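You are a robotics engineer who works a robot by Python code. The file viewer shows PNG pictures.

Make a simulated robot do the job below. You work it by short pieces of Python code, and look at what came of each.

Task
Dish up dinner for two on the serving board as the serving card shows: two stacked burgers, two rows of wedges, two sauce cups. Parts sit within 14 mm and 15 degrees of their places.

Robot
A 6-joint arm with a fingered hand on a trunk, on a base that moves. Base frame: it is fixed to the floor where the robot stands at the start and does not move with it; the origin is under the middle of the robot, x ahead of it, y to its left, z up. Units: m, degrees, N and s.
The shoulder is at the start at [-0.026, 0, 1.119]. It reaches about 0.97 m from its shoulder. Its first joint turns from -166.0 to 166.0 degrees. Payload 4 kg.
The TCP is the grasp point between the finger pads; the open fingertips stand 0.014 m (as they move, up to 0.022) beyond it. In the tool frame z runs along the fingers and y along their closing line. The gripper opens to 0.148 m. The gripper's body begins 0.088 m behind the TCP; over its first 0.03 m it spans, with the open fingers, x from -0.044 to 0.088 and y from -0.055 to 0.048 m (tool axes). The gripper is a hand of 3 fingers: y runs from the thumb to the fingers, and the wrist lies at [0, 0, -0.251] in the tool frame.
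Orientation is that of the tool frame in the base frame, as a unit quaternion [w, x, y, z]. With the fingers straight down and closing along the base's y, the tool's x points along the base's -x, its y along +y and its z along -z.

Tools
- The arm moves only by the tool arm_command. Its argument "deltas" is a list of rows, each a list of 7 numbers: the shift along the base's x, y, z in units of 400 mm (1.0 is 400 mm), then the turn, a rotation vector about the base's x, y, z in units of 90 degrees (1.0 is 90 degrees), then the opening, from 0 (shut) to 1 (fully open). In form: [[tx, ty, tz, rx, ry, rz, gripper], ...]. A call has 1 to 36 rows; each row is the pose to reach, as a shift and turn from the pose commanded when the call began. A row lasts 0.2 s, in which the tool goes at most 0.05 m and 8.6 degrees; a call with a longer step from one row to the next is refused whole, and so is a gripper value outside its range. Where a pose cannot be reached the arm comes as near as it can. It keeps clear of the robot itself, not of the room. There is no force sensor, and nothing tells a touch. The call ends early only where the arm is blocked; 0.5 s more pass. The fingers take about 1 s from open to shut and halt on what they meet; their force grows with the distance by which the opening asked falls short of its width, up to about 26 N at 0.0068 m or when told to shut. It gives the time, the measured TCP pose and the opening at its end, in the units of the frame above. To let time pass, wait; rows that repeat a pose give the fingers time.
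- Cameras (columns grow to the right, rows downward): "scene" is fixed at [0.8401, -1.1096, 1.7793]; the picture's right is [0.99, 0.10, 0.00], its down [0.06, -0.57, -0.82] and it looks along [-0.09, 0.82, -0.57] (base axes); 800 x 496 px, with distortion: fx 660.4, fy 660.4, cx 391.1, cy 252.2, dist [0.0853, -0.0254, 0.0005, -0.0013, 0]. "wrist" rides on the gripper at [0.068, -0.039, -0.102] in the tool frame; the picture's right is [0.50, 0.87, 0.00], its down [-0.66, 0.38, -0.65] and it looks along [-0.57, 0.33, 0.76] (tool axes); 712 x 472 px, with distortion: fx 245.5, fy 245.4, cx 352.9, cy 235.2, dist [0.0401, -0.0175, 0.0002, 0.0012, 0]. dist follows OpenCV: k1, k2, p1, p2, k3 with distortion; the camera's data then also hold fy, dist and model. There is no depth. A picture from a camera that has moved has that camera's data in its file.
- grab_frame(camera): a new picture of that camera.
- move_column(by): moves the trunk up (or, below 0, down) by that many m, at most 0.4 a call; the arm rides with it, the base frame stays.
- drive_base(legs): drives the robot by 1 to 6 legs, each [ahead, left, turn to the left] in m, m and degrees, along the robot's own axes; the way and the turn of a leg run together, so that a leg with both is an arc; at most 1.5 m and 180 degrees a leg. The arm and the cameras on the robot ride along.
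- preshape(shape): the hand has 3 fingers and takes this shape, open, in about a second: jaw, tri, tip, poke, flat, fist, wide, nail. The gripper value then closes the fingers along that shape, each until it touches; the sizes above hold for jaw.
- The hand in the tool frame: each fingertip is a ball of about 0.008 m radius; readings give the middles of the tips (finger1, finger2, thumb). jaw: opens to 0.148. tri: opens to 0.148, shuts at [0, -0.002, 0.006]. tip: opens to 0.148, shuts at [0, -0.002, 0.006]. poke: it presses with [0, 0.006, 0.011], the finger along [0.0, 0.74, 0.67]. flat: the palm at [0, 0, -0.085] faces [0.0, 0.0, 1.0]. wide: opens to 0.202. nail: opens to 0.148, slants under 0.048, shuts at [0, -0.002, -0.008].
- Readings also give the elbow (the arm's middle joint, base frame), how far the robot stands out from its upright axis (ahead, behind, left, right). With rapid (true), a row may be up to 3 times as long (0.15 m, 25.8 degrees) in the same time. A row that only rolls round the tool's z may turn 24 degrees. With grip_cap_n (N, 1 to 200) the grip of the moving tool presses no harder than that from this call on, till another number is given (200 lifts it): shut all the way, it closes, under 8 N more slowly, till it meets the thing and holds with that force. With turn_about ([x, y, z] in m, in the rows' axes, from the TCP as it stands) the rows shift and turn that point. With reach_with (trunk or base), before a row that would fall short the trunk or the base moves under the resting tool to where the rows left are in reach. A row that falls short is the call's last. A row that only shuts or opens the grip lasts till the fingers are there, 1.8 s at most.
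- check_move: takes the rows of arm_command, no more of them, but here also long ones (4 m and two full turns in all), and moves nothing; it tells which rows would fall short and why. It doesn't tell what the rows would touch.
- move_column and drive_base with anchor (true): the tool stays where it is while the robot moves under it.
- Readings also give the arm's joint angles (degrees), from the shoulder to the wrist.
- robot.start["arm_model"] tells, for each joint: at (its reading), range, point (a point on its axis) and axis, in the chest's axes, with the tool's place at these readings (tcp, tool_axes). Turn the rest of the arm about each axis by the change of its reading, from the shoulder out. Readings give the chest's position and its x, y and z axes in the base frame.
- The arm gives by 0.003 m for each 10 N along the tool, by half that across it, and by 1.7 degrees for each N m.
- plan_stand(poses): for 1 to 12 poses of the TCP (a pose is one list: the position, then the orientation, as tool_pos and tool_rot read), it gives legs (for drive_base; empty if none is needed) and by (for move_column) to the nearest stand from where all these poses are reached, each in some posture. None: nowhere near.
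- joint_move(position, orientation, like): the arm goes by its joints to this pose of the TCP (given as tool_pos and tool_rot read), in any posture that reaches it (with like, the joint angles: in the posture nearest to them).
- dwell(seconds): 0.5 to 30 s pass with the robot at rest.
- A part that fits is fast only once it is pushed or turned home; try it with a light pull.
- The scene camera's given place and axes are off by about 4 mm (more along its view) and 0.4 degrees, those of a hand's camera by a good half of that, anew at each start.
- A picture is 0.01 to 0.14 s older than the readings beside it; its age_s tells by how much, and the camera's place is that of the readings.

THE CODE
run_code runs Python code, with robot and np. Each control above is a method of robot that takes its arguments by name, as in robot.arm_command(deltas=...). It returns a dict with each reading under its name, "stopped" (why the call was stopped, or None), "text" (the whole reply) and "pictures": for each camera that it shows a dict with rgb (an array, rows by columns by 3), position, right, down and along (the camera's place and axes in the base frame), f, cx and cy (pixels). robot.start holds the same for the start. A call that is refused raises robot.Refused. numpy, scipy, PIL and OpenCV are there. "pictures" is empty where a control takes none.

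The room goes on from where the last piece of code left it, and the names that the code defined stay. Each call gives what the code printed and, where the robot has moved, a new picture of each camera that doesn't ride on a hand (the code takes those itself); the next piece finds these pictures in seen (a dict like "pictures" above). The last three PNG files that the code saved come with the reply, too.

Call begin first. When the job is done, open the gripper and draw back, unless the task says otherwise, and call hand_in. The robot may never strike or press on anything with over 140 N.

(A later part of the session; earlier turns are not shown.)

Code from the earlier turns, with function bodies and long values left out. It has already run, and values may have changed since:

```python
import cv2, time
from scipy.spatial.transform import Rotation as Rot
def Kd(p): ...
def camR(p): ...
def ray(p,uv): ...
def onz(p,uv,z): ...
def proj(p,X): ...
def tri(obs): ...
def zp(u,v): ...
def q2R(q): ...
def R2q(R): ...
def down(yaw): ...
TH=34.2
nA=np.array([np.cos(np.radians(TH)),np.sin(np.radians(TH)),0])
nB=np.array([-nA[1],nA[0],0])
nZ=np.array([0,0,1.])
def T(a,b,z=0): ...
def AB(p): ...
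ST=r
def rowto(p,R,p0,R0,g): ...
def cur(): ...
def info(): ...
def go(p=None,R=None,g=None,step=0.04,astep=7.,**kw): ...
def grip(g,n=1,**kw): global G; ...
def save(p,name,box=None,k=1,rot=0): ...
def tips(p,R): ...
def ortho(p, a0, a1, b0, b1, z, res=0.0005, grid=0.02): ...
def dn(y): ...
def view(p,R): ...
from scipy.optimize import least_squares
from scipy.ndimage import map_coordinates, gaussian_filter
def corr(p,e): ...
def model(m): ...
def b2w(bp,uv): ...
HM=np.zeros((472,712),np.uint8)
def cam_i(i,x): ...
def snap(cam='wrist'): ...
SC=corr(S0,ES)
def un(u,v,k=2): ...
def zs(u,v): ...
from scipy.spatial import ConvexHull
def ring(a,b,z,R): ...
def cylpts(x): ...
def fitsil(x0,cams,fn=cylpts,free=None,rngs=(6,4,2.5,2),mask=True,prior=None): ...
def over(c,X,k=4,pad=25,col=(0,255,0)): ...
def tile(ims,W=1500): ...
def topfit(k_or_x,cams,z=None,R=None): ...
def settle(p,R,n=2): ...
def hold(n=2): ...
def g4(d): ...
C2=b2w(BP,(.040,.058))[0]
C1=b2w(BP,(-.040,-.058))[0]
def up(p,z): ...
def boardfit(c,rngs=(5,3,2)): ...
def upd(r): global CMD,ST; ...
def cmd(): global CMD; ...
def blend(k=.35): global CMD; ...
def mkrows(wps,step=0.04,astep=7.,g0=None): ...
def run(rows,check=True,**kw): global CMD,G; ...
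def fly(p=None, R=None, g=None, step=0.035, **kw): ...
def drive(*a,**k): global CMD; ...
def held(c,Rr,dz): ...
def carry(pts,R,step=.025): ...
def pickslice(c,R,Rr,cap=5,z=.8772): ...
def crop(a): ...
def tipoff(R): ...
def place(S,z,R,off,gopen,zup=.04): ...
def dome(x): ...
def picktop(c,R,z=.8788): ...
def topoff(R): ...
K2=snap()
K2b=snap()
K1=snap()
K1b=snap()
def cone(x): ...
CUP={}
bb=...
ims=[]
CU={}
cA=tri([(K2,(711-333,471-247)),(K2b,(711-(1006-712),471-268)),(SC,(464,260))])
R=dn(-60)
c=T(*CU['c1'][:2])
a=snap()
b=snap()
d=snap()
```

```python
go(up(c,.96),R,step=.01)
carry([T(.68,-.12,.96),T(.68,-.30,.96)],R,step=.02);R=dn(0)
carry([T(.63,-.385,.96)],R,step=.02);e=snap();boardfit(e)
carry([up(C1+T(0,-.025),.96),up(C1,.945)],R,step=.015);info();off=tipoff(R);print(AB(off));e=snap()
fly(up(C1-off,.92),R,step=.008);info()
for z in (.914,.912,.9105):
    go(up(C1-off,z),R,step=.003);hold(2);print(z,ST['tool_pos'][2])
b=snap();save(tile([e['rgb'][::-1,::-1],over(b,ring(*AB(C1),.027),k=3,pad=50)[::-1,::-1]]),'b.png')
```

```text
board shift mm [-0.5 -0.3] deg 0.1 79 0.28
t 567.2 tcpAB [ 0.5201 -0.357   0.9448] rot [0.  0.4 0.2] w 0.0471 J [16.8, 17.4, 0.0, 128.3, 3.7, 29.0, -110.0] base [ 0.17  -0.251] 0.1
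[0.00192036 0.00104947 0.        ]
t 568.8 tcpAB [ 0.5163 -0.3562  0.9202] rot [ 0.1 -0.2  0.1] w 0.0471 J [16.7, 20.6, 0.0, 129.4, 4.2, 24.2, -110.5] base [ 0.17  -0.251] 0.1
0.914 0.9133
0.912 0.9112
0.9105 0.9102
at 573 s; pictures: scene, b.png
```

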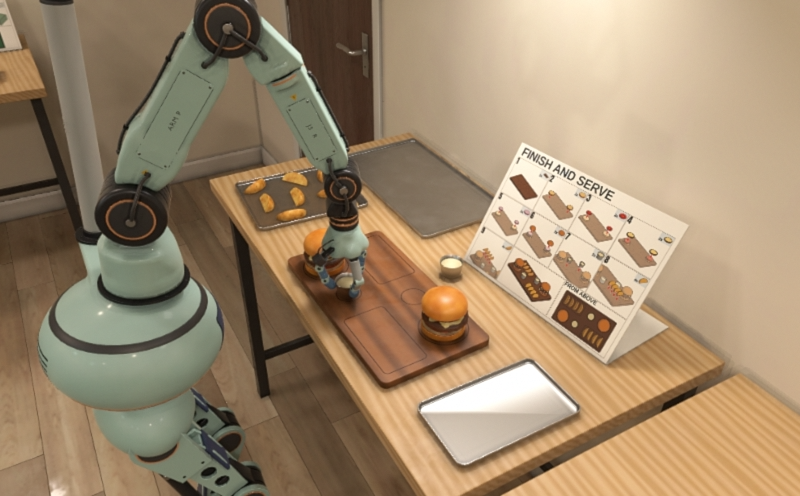

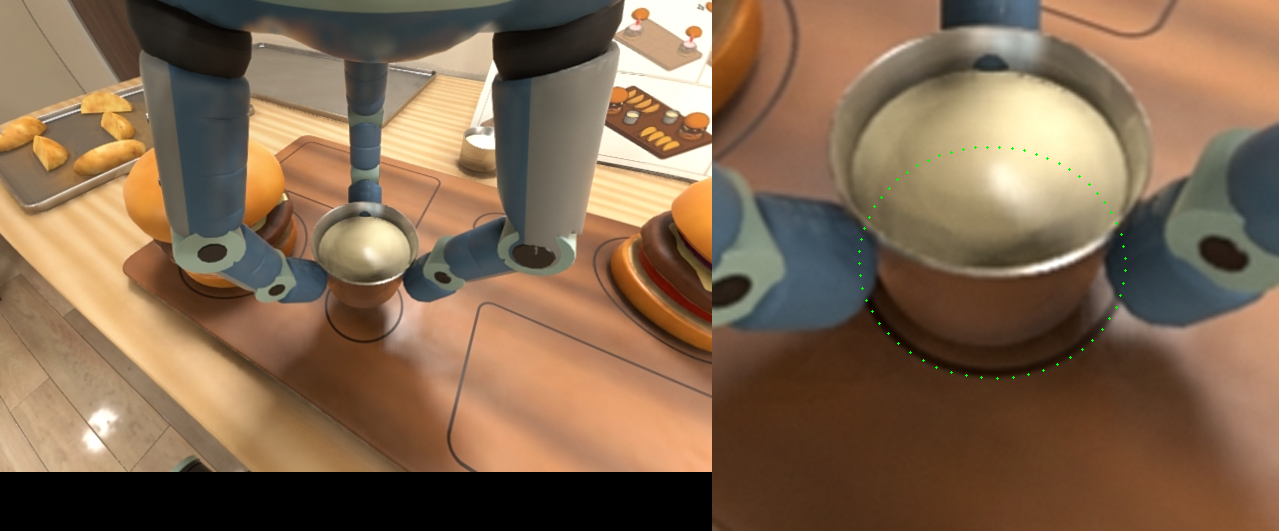

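```python
go(up(C1-off,.9095),R,step=.003);hold(2);print(ST['tool_pos'][2])
grip(g4(.068),n=3);fly(up(C1-off,.94),R,step=.008);fly(up(C1-off,1.0),R,step=.02);a=snap()
R=dn(-85);c=T(*CU['c2'][:2])
fly(T(.62,-.37,1.03),dn(-50));fly(T(.73,-.381,1.0),R,g=g4(.072));fly(up(c,.96),R,step=.02);fly(up(c,.925),R,step=.012);info()
go(up(c,.892),R,step=.007);hold(2);info();b=snap()
save(tile([over(a,ring(*AB(C1),.027),k=4,pad=30)[::-1,::-1],b['rgb'][::-1,::-1]]),'b.png')
```

```text
0.9102
t 585.8 tcpAB [ 0.7633 -0.3811  0.9246] rot [  0.1   0.2 -85. ] w 0.0712 J [12.5, 47.1, 0.0, 72.9, 1.9, 54.3, -18.4] base [ 0.17  -0.251] 0.1
t 587.7 tcpAB [ 0.7654 -0.3797  0.8934] rot [  0.1   0.2 -85. ] w 0.0712 J [12.4, 50.2, 0.0, 72.6, 1.9, 51.4, -18.4] base [ 0.17  -0.251] 0.1
at 588 s; pictures: scene, b.png
```

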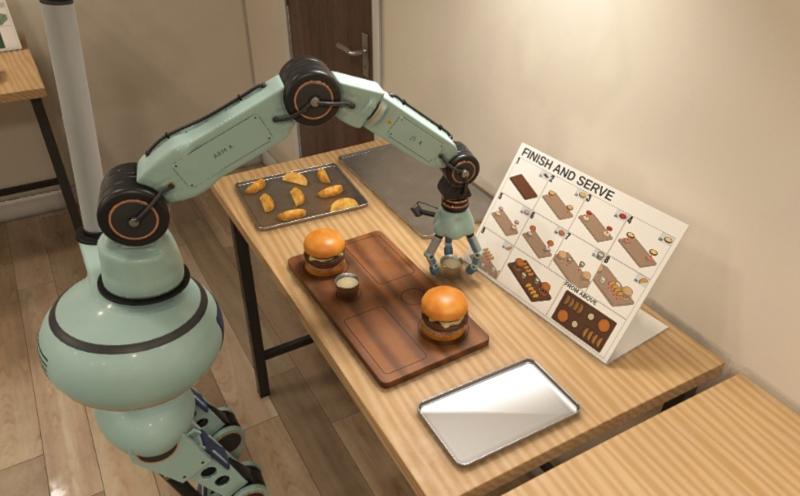

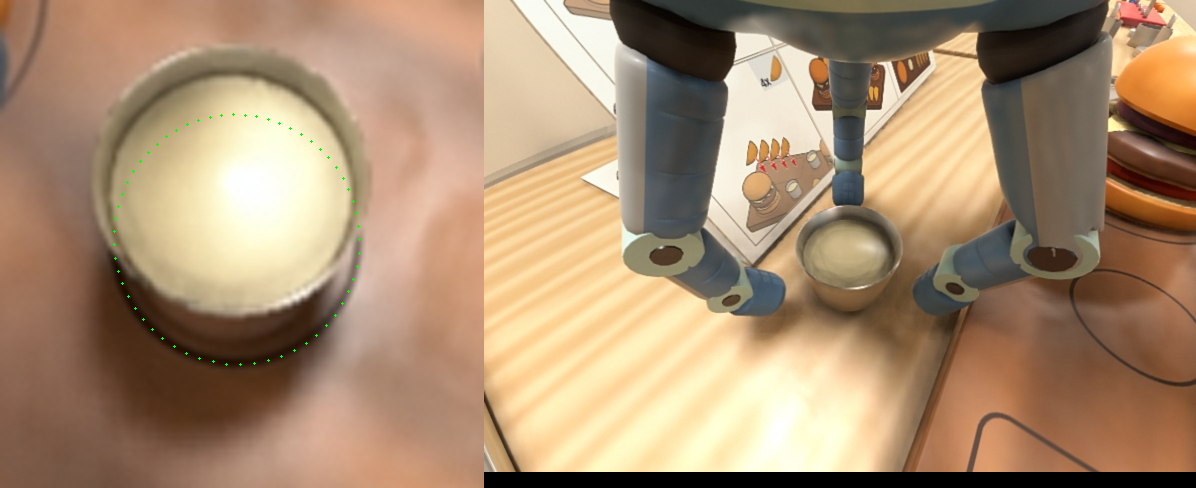

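```python
grip(0,n=1,grip_cap_n=6);hold(3);info();zg=cur()[0][2]
go(up(c,.905),R,step=.004);hold();info();assert ST['grip_width']>.04
go(up(c,.945),R,step=.01);R=dn(-58)
carry([T(.68,-.39,.945),up(C2+T(0,.02),.945),up(C2,.935)],R,step=.015);info();off=tipoff(R);print(AB(off));e=snap()
fly(up(C2-off,.92),R,step=.008);info()
for z in (.914,.912,.9105,.9098):
    go(up(C2-off,z),R,step=.003);hold(2);print(z,ST['tool_pos'][2])
b=snap();grip(g4(.068),n=3);fly(up(C2-off,.94),R,step=.008);fly(up(C2-off,1.01),R,step=.02);a=snap()
save(tile([over(b,ring(*AB(C2),.027),k=3,pad=50)[::-1,::-1],over(a,ring(*AB(C2),.027),k=4,pad=30)[::-1,::-1]]),'b.png')
```

```text
t 590.2 tcpAB [ 0.7655 -0.3798  0.8932] rot [  0.1   0.2 -85. ] w 0.0478 J [12.4, 50.2, 0.0, 72.6, 1.9, 51.4, -18.4] base [ 0.17  -0.251] 0.1
t 592.0 tcpAB [ 0.7659 -0.3803  0.9053] rot [  0.1   0.2 -85. ] w 0.0478 J [12.4, 49.1, 0.0, 72.6, 1.9, 52.6, -18.4] base [ 0.17  -0.251] 0.1
t 596.8 tcpAB [ 0.6376 -0.4315  0.935 ] rot [ -0.5  -0.  -58. ] w 0.0481 J [20.9, 32.9, 0.0, 100.5, 2.9, 41.6, -54.9] base [ 0.17  -0.251] 0.1
[ 0.00053855 -0.00025874  0.        ]
t 598.1 tcpAB [ 0.638  -0.4323  0.9179] rot [  0.1  -0.2 -58. ] w 0.0481 J [20.8, 34.2, 0.0, 101.2, 3.0, 39.1, -54.9] base [ 0.17  -0.251] 0.1
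0.914 0.9145
0.912 0.913
0.9105 0.9114
0.9098 0.9114
at 607 s; pictures: scene, b.png
```

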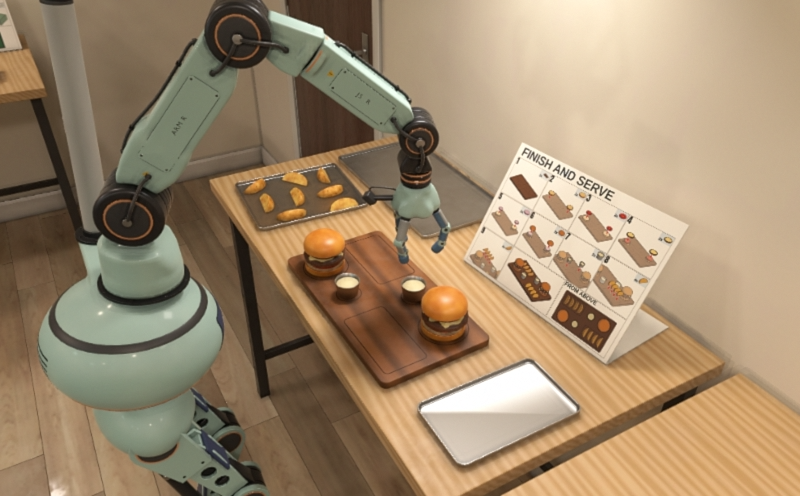

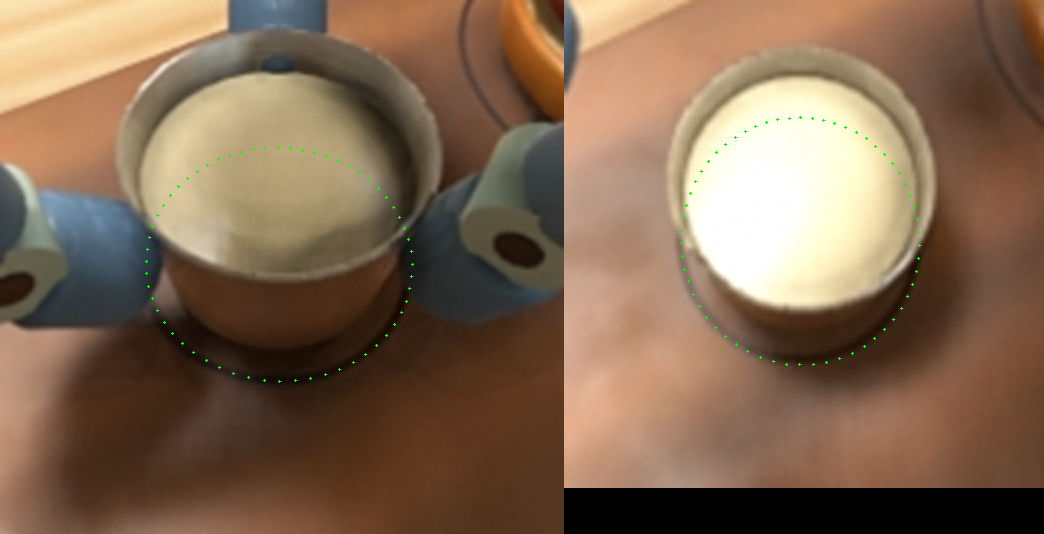

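```python
fly(T(.60,-.36,1.06),dn(-30));drive(.15,-.16)
WV=[]
for p,y in [(T(.55,.10,1.0),-30),(T(.66,.10,.96),-30),(T(.60,.12,.97),60),(T(.60,.10,.97),-120),(T(.56,.10,.95),-120)]:
    if y==-120 and len(WV)==3: fly(p,dn(-30))
    fly(p,dn(y),g=1.0);WV.append(snap())
save(WV[0],'a.png',k=2,rot=180);save(WV[4],'b.png',k=2,rot=180)
save(ortho(WV[0],.43,.75,-.05,.27,.868,res=.0003),'c.png')
```

```text
t 610.3 tcpAB [ 0.5798 -0.2686  1.0621] rot [ -0.4   0.2 -30.3] w 0.0679 J [14.7, 14.1, 0.0, 107.4, 1.9, 53.1, -75.5] base [ 0.15  -0.158] -0.3
at 628 s; pictures: scene, a.png, b.png, c.png
```

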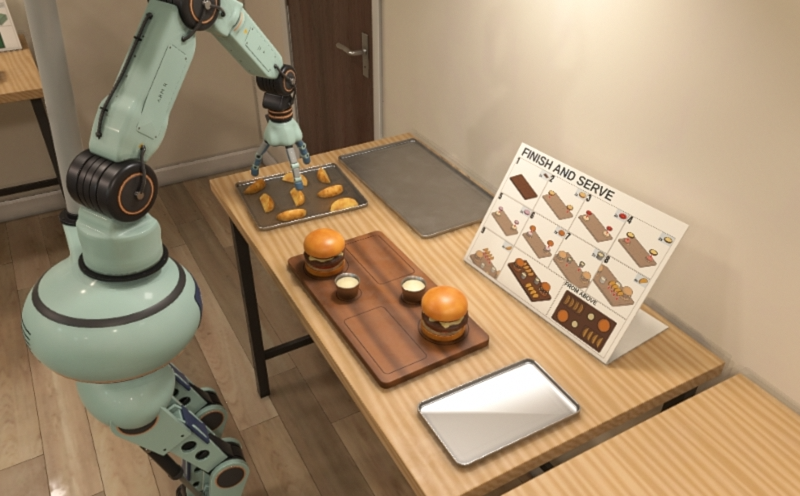

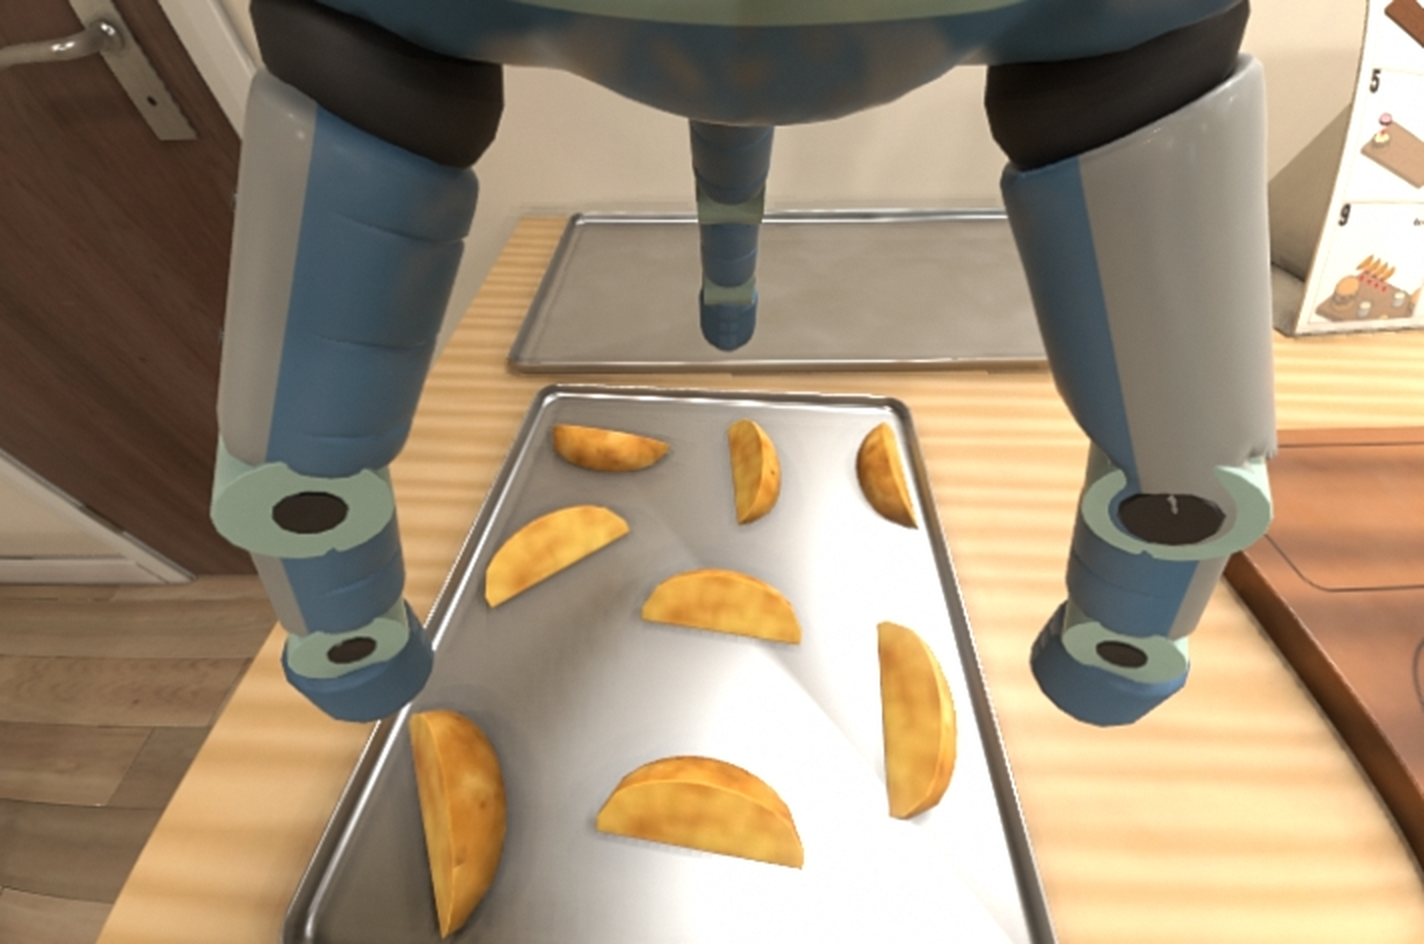

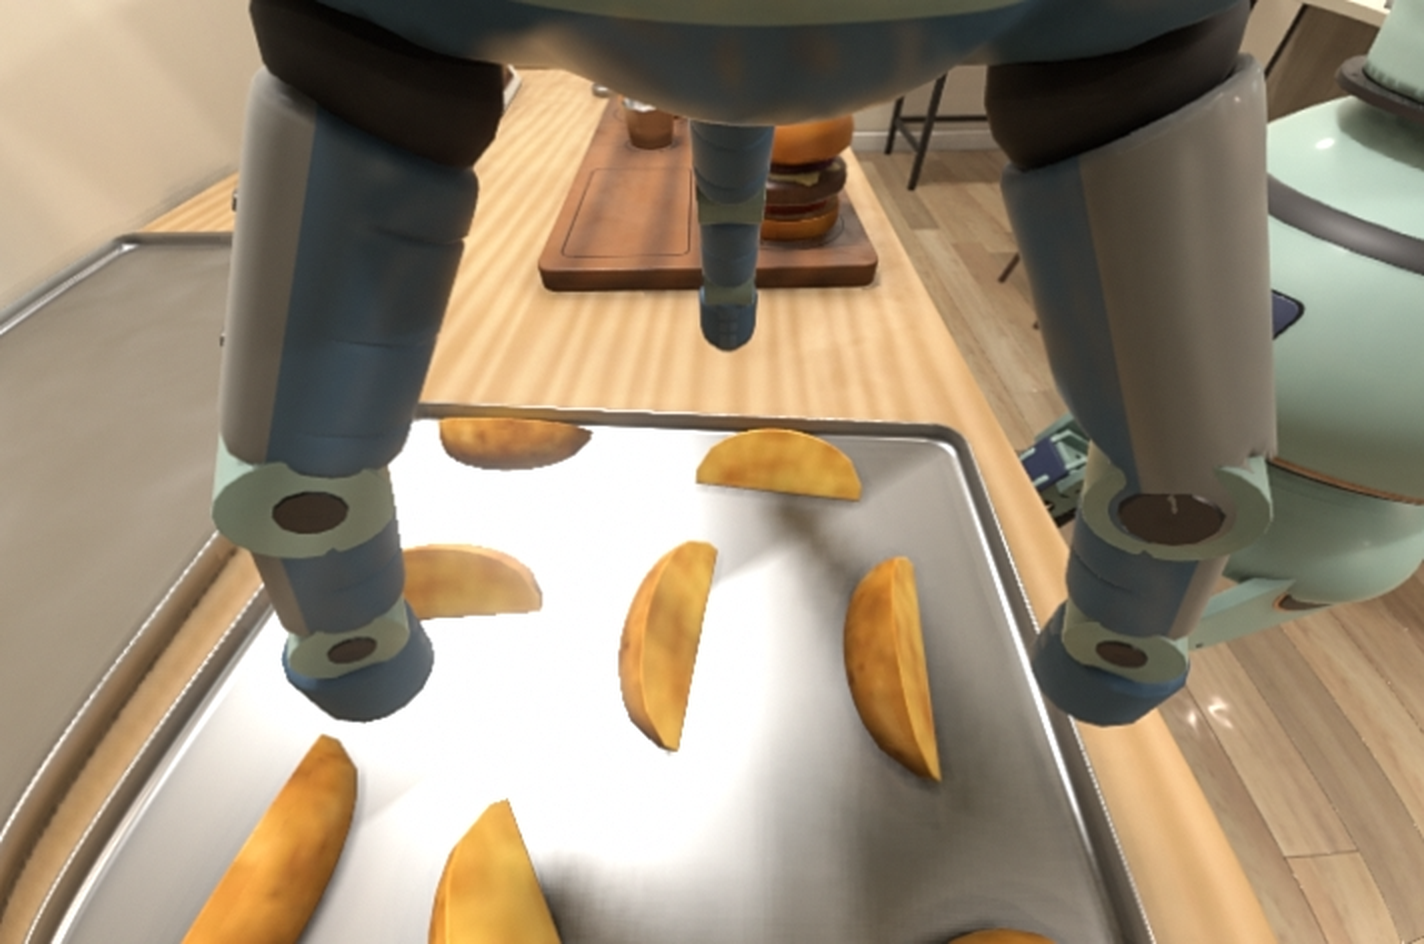

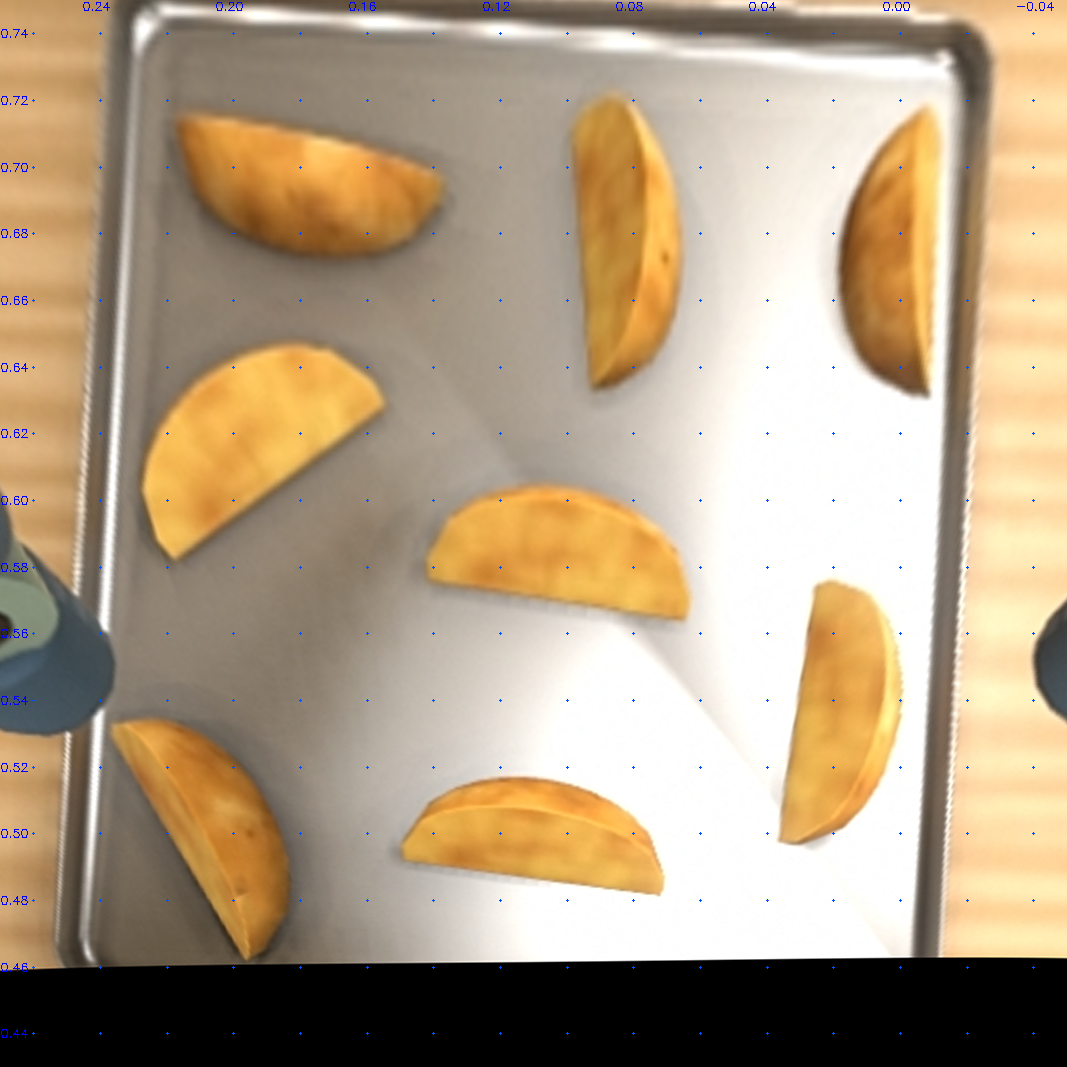

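```python
ss=np.linspace(-1,1,21)
def wlocal(sh):
    L,Rr,phi,k=sh;r=Rr*np.sqrt(1-(k*ss)**2);P_=[np.c_[0*ss,ss*L,0*ss]]
    for f in np.linspace(0,phi,7): P_.append(np.c_[r*np.cos(f),ss*L,r*np.sin(f)])
    return np.vstack(P_)
def wpts(x):
    a,b,th,z=x[:4];q=wlocal(x[4:8]);c,s=np.cos(th),np.sin(th)
    return T(a,b,z)+np.outer(q[:,0]*c-q[:,1]*s,nA)+np.outer(q[:,0]*s+q[:,1]*c,nB)+np.outer(q[:,2],nZ)
def wfit(x0,cams,free=(0,1,2),rngs=(6,4,2.5,2)):
    x=np.array(x0,float);free=list(free)
    for rng in rngs:
        obs=[]
        for c in cams:
            X=wpts(x);Xc=(X-c['position'])@camR(c).T
            if Xc[:,2].min()<.03 or (np.hypot(Xc[:,0],Xc[:,1])/Xc[:,2]).max()>1.7: continue
            uv=proj(c,X);idx=ConvexHull(uv).vertices;i0=[];i1=[];w=[]
            for i,j in zip(idx,np.roll(idx,-1)):
                n=max(1,int(np.linalg.norm(uv[i]-uv[j])/3))
                for t in (np.arange(n)+.5)/n: i0.append(i);i1.append(j);w.append(t)
            i0=np.array(i0);i1=np.array(i1);w=np.array(w)[:,None];h=uv[i0]*(1-w)+uv[i1]*w;tg=uv[i1]-uv[i0];n=np.c_[tg[:,1],-tg[:,0]];n/=np.linalg.norm(n,axis=1)[:,None]+1e-9
            lab=cv2.cvtColor(c['rgb'],cv2.COLOR_RGB2LAB).astype(float);ch=gaussian_filter(lab[...,2],.6)
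            ts=np.arange(-rng-.8,rng+.81,.2);Sx=h[:,None]+ts[None,:,None]*n[:,None];val=map_coordinates(ch,[Sx[...,1],Sx[...,0]],order=1,mode='nearest')
            gr=val[:,:-8]-val[:,8:];k=gr.argmax(1);o=h+ts[4:-4][k][:,None]*n
            H_,W_=ch.shape;ok=(gr.max(1)>4)&(k>0)&(k<gr.shape[1]-1)&(h[:,0]>5)&(h[:,0]<W_-5)&(h[:,1]>5)&(h[:,1]<H_-5)
            if W_==712: ok&=c.get('hm',HM)[np.clip(h[:,1].astype(int),0,471),np.clip(h[:,0].astype(int),0,711)]==0
            if ok.sum()>5: obs.append((c,i0[ok],i1[ok],w[ok],o[ok],n[ok]))
        def res(y):
            xx=x.copy();xx[free]=y;X=wpts(xx);return np.concatenate([((proj(c,X[i]*(1-w)+X[j]*w)-o)*n).sum(1) for c,i,j,w,o,n in obs])
        s=least_squares(res,x[free],loss='soft_l1',f_scale=.5,x_scale=np.array([.001,.001,.02,.001,.001,.001,.02,.01])[free]);x[free]=s.x
    return x,np.median(np.abs(s.fun))
def wover(c,x,k=3,pad=10):
    X=wpts(x);n=len(ss);X=np.vstack([X[:n],X[n:2*n],X[-n:]]).repeat(2,0);return over(c,X,k=k,pad=pad)[::-1,::-1]
SH=[.039,.029,np.radians(57),.95]
W={1:[.497,.214,-58],2:[.606,.186,34],3:[.702,.177,167],4:[.487,.110,-8],5:[.570,.103,-9],6:[.672,.095,-85],7:[.536,.031,-97],8:[.668,-.011,88]}
ims=[]
for k in W:
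    x,e=wfit([W[k][0],W[k][1],np.radians(W[k][2]),.868]+SH,WV)
    x2,e2=wfit(x,WV,free=(0,1,2,4,5,6,7),rngs=(3,2));W[k]=x2
    print(k,np.round(x2[:2],4),round(np.degrees(x2[2]),1),np.round(x2[4:6],4),round(np.degrees(x2[6]),1),round(x2[7],3),round(e,2),round(e2,2))
    ims+=[wover(WV[0],x2),wover(WV[3],x2)]
save(tile(ims),'a.png')
```

```text
1 [0.4956 0.2166] -59.4 [0.0387 0.0302] 51.8 0.965 0.72 0.22
2 [0.6049 0.1863] 36.7 [0.0394 0.0299] 47.1 0.975 0.66 0.37
3 [0.7032 0.1746] 168.5 [0.0397 0.0299] 55.1 0.972 0.41 0.37
4 [0.4872 0.1091] -8.2 [0.0387 0.0298] 49.8 0.959 0.9 0.8
5 [0.57   0.1024] -8.1 [0.0387 0.0296] 71.9 0.959 0.71 0.85
6 [0.673  0.0948] -85.7 [0.0389 0.0294] 44.7 0.955 0.65 0.6
7 [0.5364 0.0303] -98.3 [0.0386 0.0304] 56.6 0.982 0.92 0.62
8 [ 0.6702 -0.0106] 88.0 [0.0385 0.0282] 58.9 0.954 0.44 0.29
at 628 s; pictures: a.png
```

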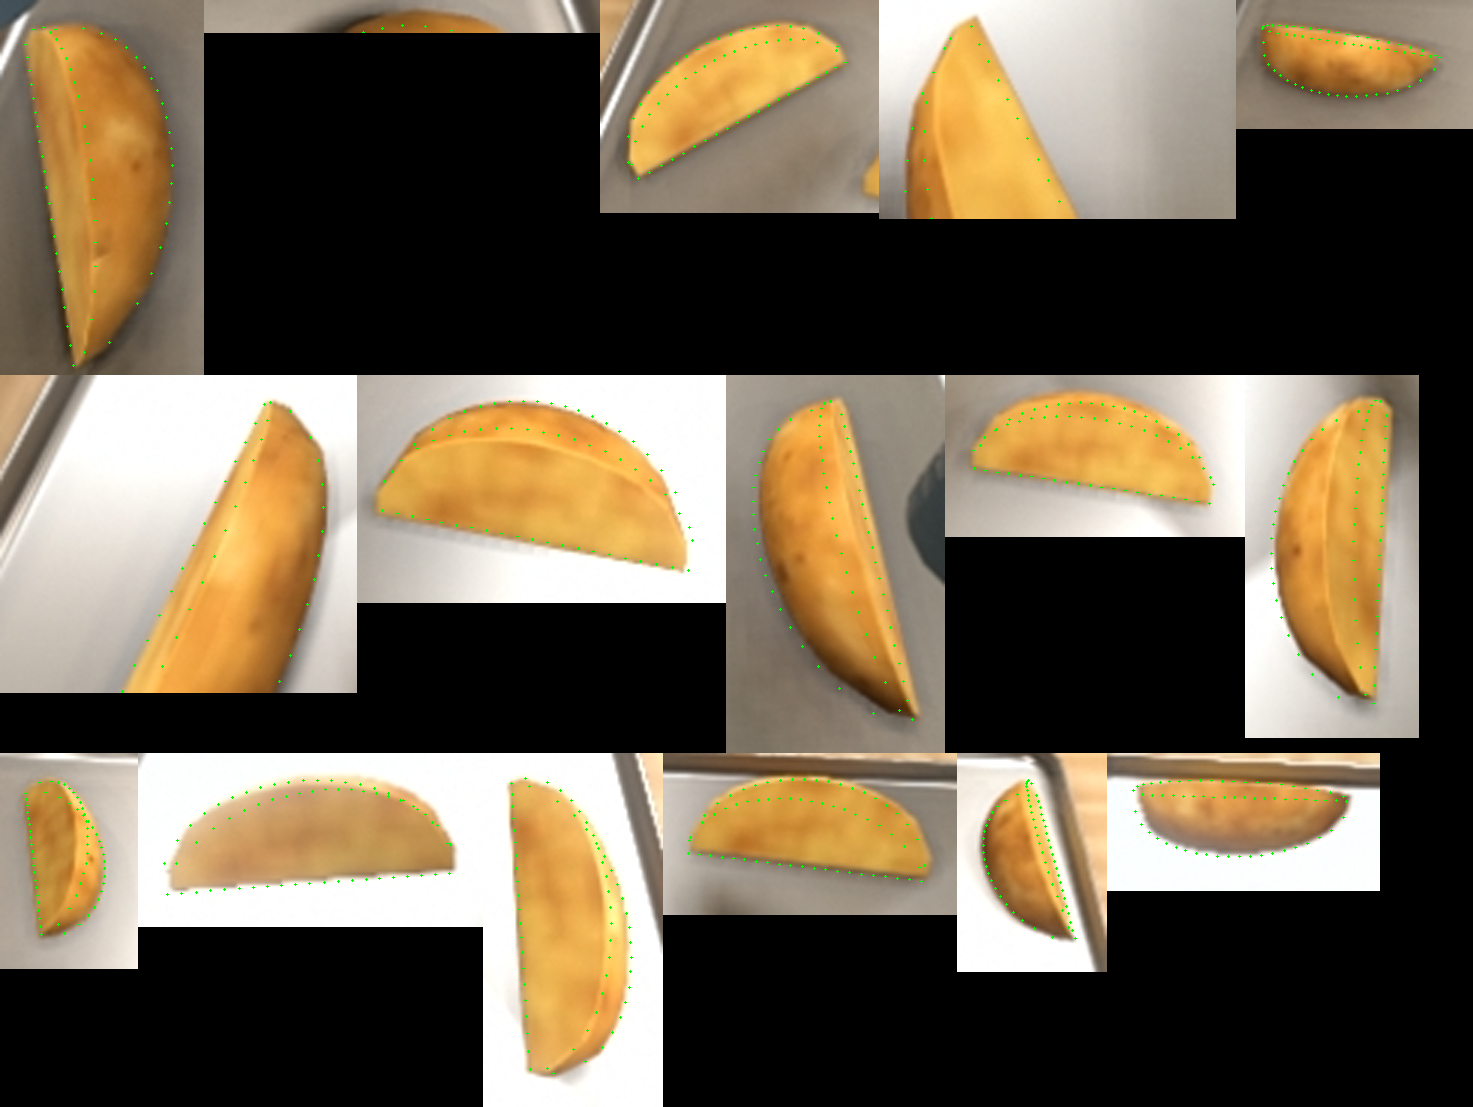

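```python
SH=[.0389,.0297,np.radians(50),.962]
for k in W:
    W[k],e=wfit(list(W[k][:4])+SH,WV,rngs=(3,2));print(k,np.round(W[k][:2],4),round(np.degrees(W[k][2]),1),round(e,2))
fly(T(.58,.10,.98),dn(-98));FS=[]
for w_ in (.05,.034):
    grip(g4(w_),n=4);print(ST['grip_width'],ST['fingertips']);FS.append(snap())
s=snap('scene')
save(FS[0],'a.png',k=2);save(FS[1],'b.png',k=2)
```

```text
1 [0.4957 0.2166] -59.4 0.41
2 [0.6048 0.1863] 36.5 0.38
3 [0.7032 0.1743] 168.5 0.41
4 [0.4872 0.1092] -8.0 0.89
5 [0.5699 0.1024] -8.2 0.84
6 [0.6729 0.0949] -85.8 0.6
7 [0.5365 0.0304] -98.1 0.89
8 [ 0.6699 -0.0114] 89.2 0.59
0.0487 [[0.0277, 0.0156, 0.0062], [-0.0279, 0.0158, 0.0063], [0.0001, -0.033, 0.0059]]
0.0326 [[0.0209, 0.0119, 0.0048], [-0.0213, 0.0122, 0.0063], [-0.0001, -0.0253, 0.0063]]
at 634 s; pictures: scene, a.png, b.png
```

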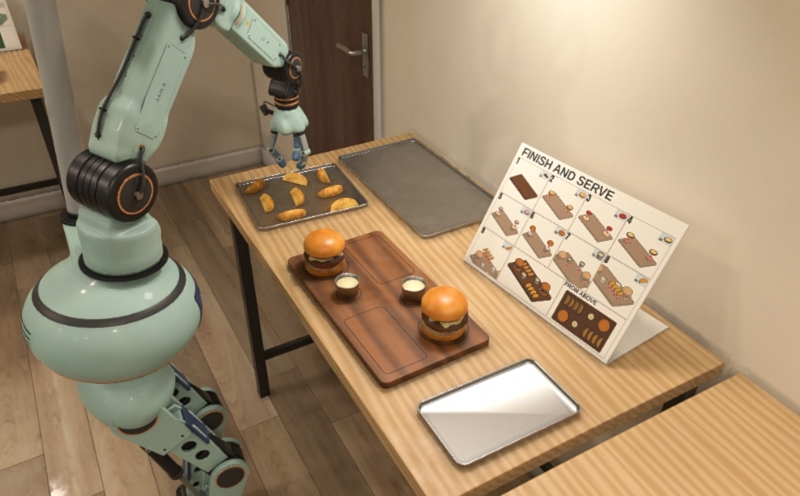

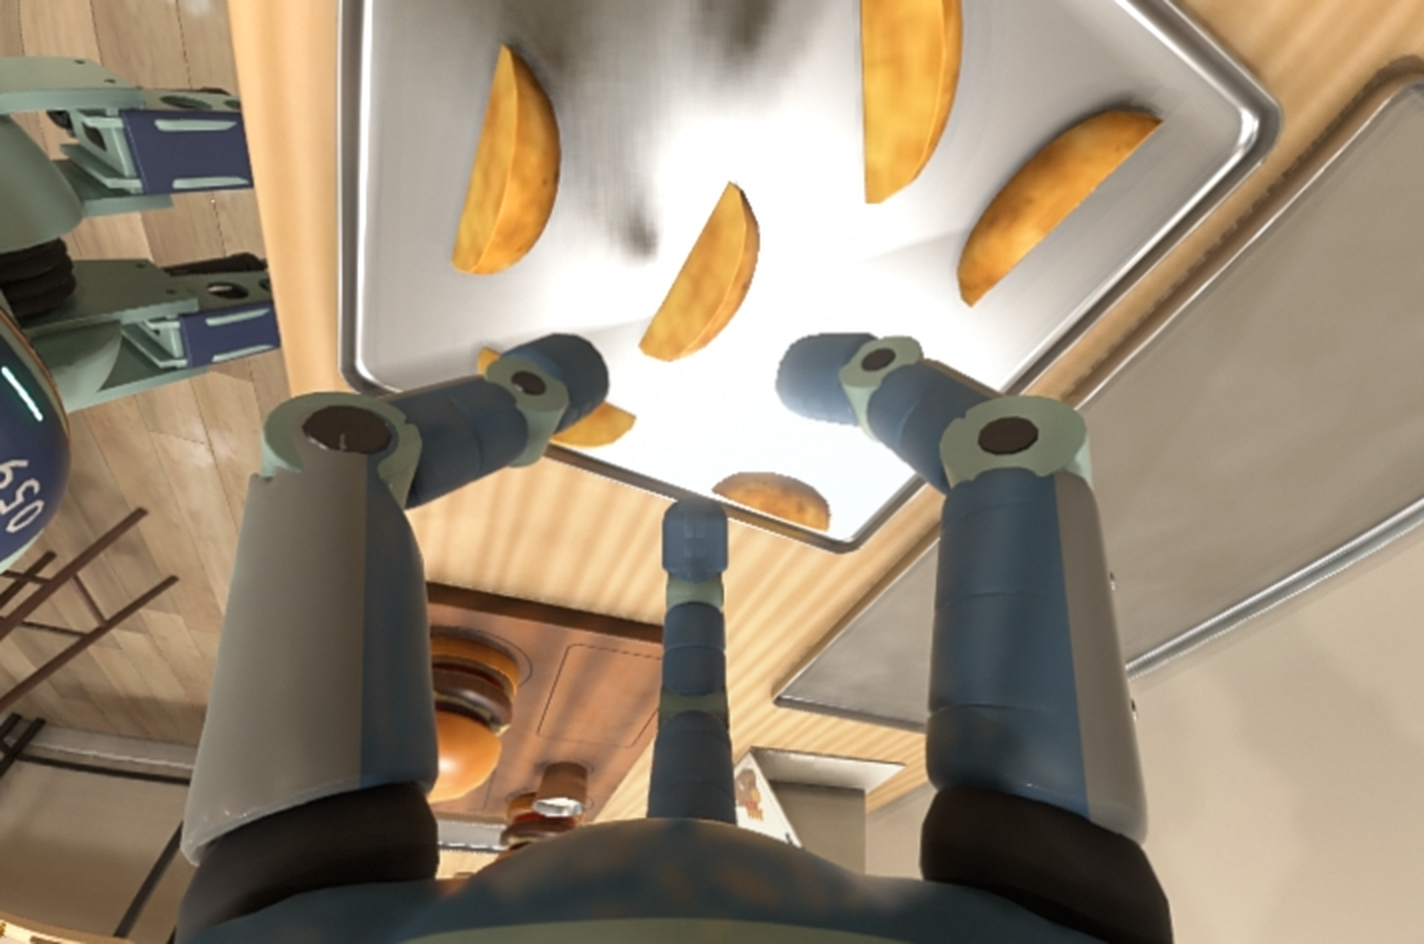

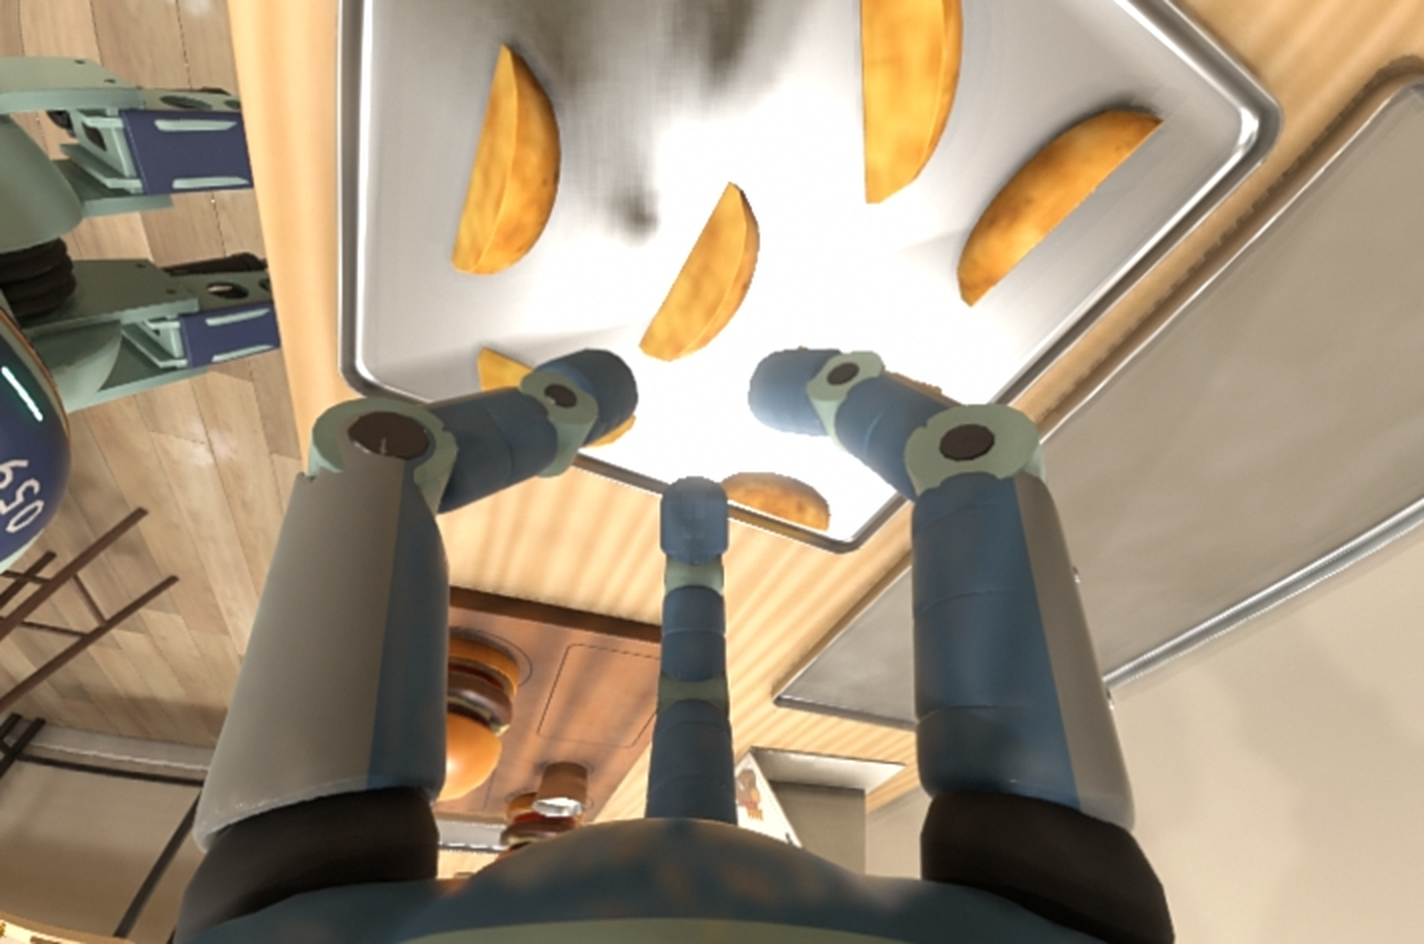

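```python
def toolray(c,uv):
    R_=c['R'];return R_.inv().apply(c['position']-c['tcp']),R_.inv().apply(ray(c,uv)[0])
def fpt(c,uv,u,hw):
    o,v=toolray(c,((uv[0]+.5)/2-.5,(uv[1]+.5)/2-.5));u=np.array(u);n=np.cross(u,[0,0,1.]);n*=np.sign(n@o);t=(hw-o@n)/(v@n);X=o+t*v;return np.round([X@u,X[2]],4)
for c_,pts in ((FS[0],dict(tp=(347,429),td=(528,383),fp=(1008,434),fd=(879,360),tpo=(262,425),fpo=(1088,430))),(FS[1],dict(tp=(388,434),td=(560,396),fp=(967,441),fd=(843,374),tpo=(311,435),fpo=(1040,440)))):
    print({k:fpt(c_,v,[0,-1,0] if k[0]=='t' else [.866,.5,0],.009 if k[1]=='p' else .007) for k,v in pts.items()})
```

```text
{'tp': array([ 0.0581, -0.0464]), 'td': array([ 0.041 , -0.0166]), 'fp': array([ 0.0568, -0.0455]), 'fd': array([ 0.0473, -0.012 ]), 'tpo': array([ 0.0654, -0.0507]), 'fpo': array([ 0.0644, -0.0497])}
{'tp': array([ 0.0539, -0.0446]), 'td': array([ 0.0346, -0.0162]), 'fp': array([ 0.052, -0.044]), 'fd': array([ 0.04  , -0.0112]), 'tpo': array([ 0.0607, -0.0495]), 'fpo': array([ 0.0594, -0.0486])}
at 634 s; pictures: none, as the robot has not moved
```

```python
AL=13.
def wR(thdeg,al=None):   # skin direction thdeg (table frame)
    al=AL if al is None else al
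    return Rot.from_euler('z',TH+thdeg,degrees=True)*Rot.from_euler('y',al,degrees=True)*down(-90)
def wP(a,b,thdeg,z,dx=.0244):
    t=np.radians(thdeg);return T(a+dx*np.cos(t),b+dx*np.sin(t),z)
def handmask(c):
    lab=cv2.cvtColor(c['rgb'],cv2.COLOR_RGB2LAB);return lab
x=W[5];th=np.degrees(x[2]);R=wR(th);c=wP(x[0],x[1],th,.8815)
print(np.round(AB(tips(c,R)),4))
fly(up(c,.94),R,g=g4(.046));fly(up(c,.905),R,step=.012);fly(up(c,.892),R,step=.008);info();a=snap()
go(up(c,.8818),R,step=.004);hold(2);info();b=snap();print(np.round(AB(tips(*cur())),4))
save(tile([crop(a),crop(b)]),'b.png',k=2.2)
```

```text
[[0.6075 0.1181 0.8741]
 [0.6014 0.0763 0.8726]
 [0.5683 0.1025 0.8811]]
t 637.7 tcpAB [0.5924 0.0985 0.8931] rot [-10.7  -7.2 -97.6] w 0.0446 J [-25.8, 44.1, 0.0, 88.0, 5.7, 53.4, 30.3] base [ 0.15  -0.158] -0.3
t 639.1 tcpAB [0.594  0.0992 0.883 ] rot [-10.6  -7.  -97.6] w 0.0457 J [-25.7, 45.2, 0.0, 87.6, 5.8, 52.5, 30.1] base [ 0.15  -0.158] -0.3
[[0.6112 0.1232 0.8739]
 [0.6036 0.0704 0.8739]
 [0.5629 0.1041 0.8842]]
at 639 s; pictures: scene, b.png
```

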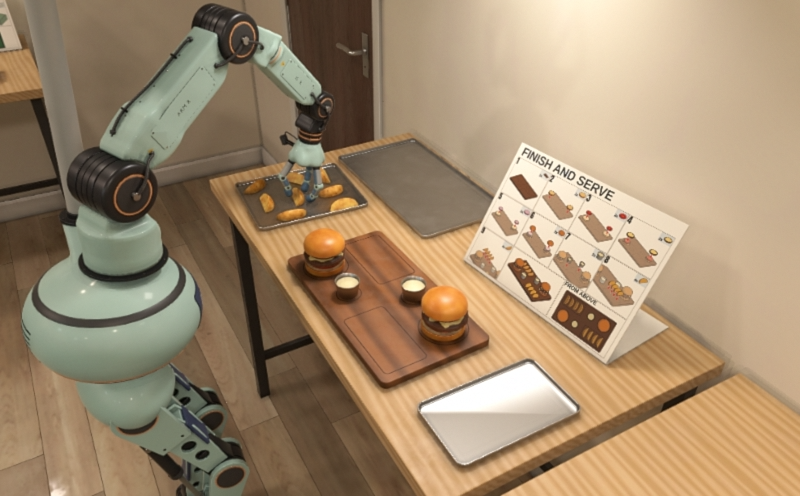

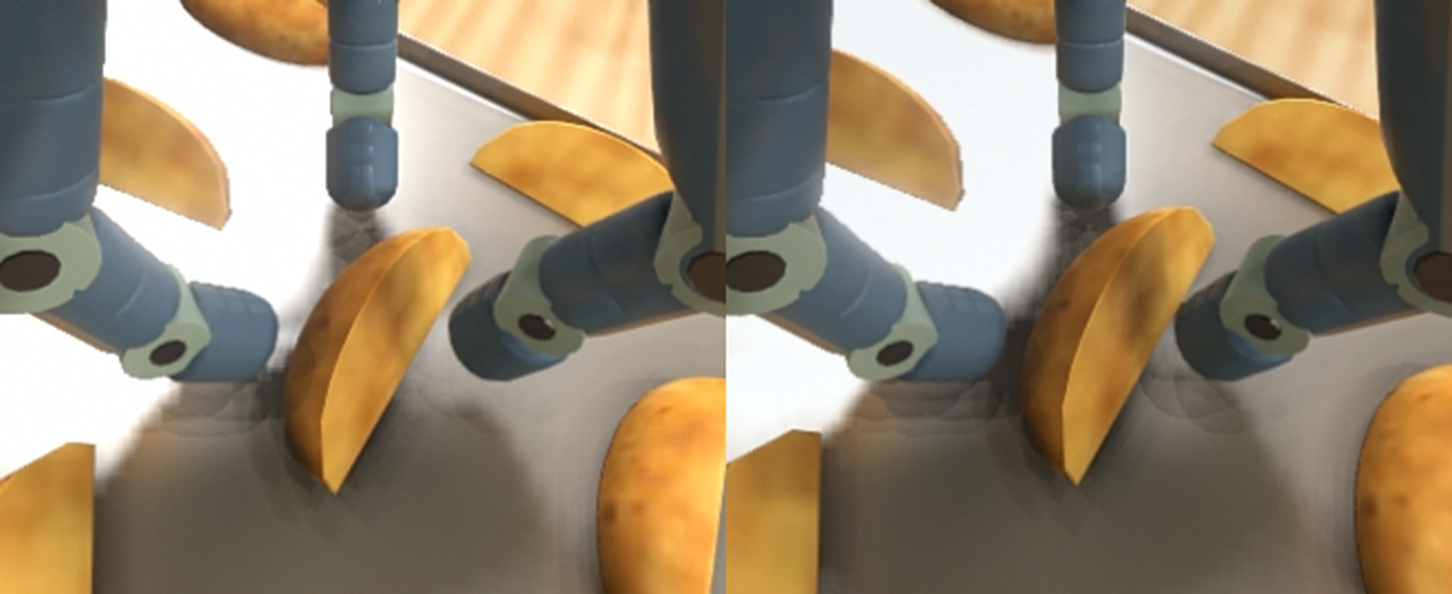

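```python
go(up(c,.8800),R);hold(1);info()
grip(0,n=1,grip_cap_n=4);hold(3);info();print(np.round(AB(tips(*cur())),4));a=snap();zg=cur()[0][2]
go(up(c,.888),R,step=.003);hold();info();b=snap();upd(robot.dwell(seconds=3));info();d=snap()
save(tile([crop(a),crop(b),crop(d)]),'b.png',k=1.6)
```

```text
t 640.5 tcpAB [0.5953 0.0989 0.8833] rot [-10.4  -6.9 -97.6] w 0.0445 J [-25.8, 45.3, 0.0, 87.6, 5.7, 52.4, 30.2] base [ 0.15  -0.158] -0.3
t 642.6 tcpAB [0.5944 0.0993 0.8817] rot [-10.6  -7.  -97.6] w 0.0253 J [-25.7, 45.4, 0.0, 87.6, 5.8, 52.4, 30.0] base [ 0.15  -0.158] -0.3
[[0.6049 0.1133 0.8747]
 [0.601  0.0833 0.8735]
 [0.5734 0.1023 0.8803]]
t 644.5 tcpAB [0.5953 0.0988 0.8889] rot [-10.7  -7.2 -97.5] w 0.0213 J [-25.7, 44.7, 0.0, 87.6, 5.7, 53.2, 30.2] base [ 0.15  -0.158] -0.3
t 647.5 tcpAB [0.5954 0.0988 0.8888] rot [-10.7  -7.2 -97.5] w 0.0198 J [-25.7, 44.7, 0.0, 87.6, 5.7, 53.2, 30.2] base [ 0.15  -0.158] -0.3
at 648 s; pictures: scene, b.png
```

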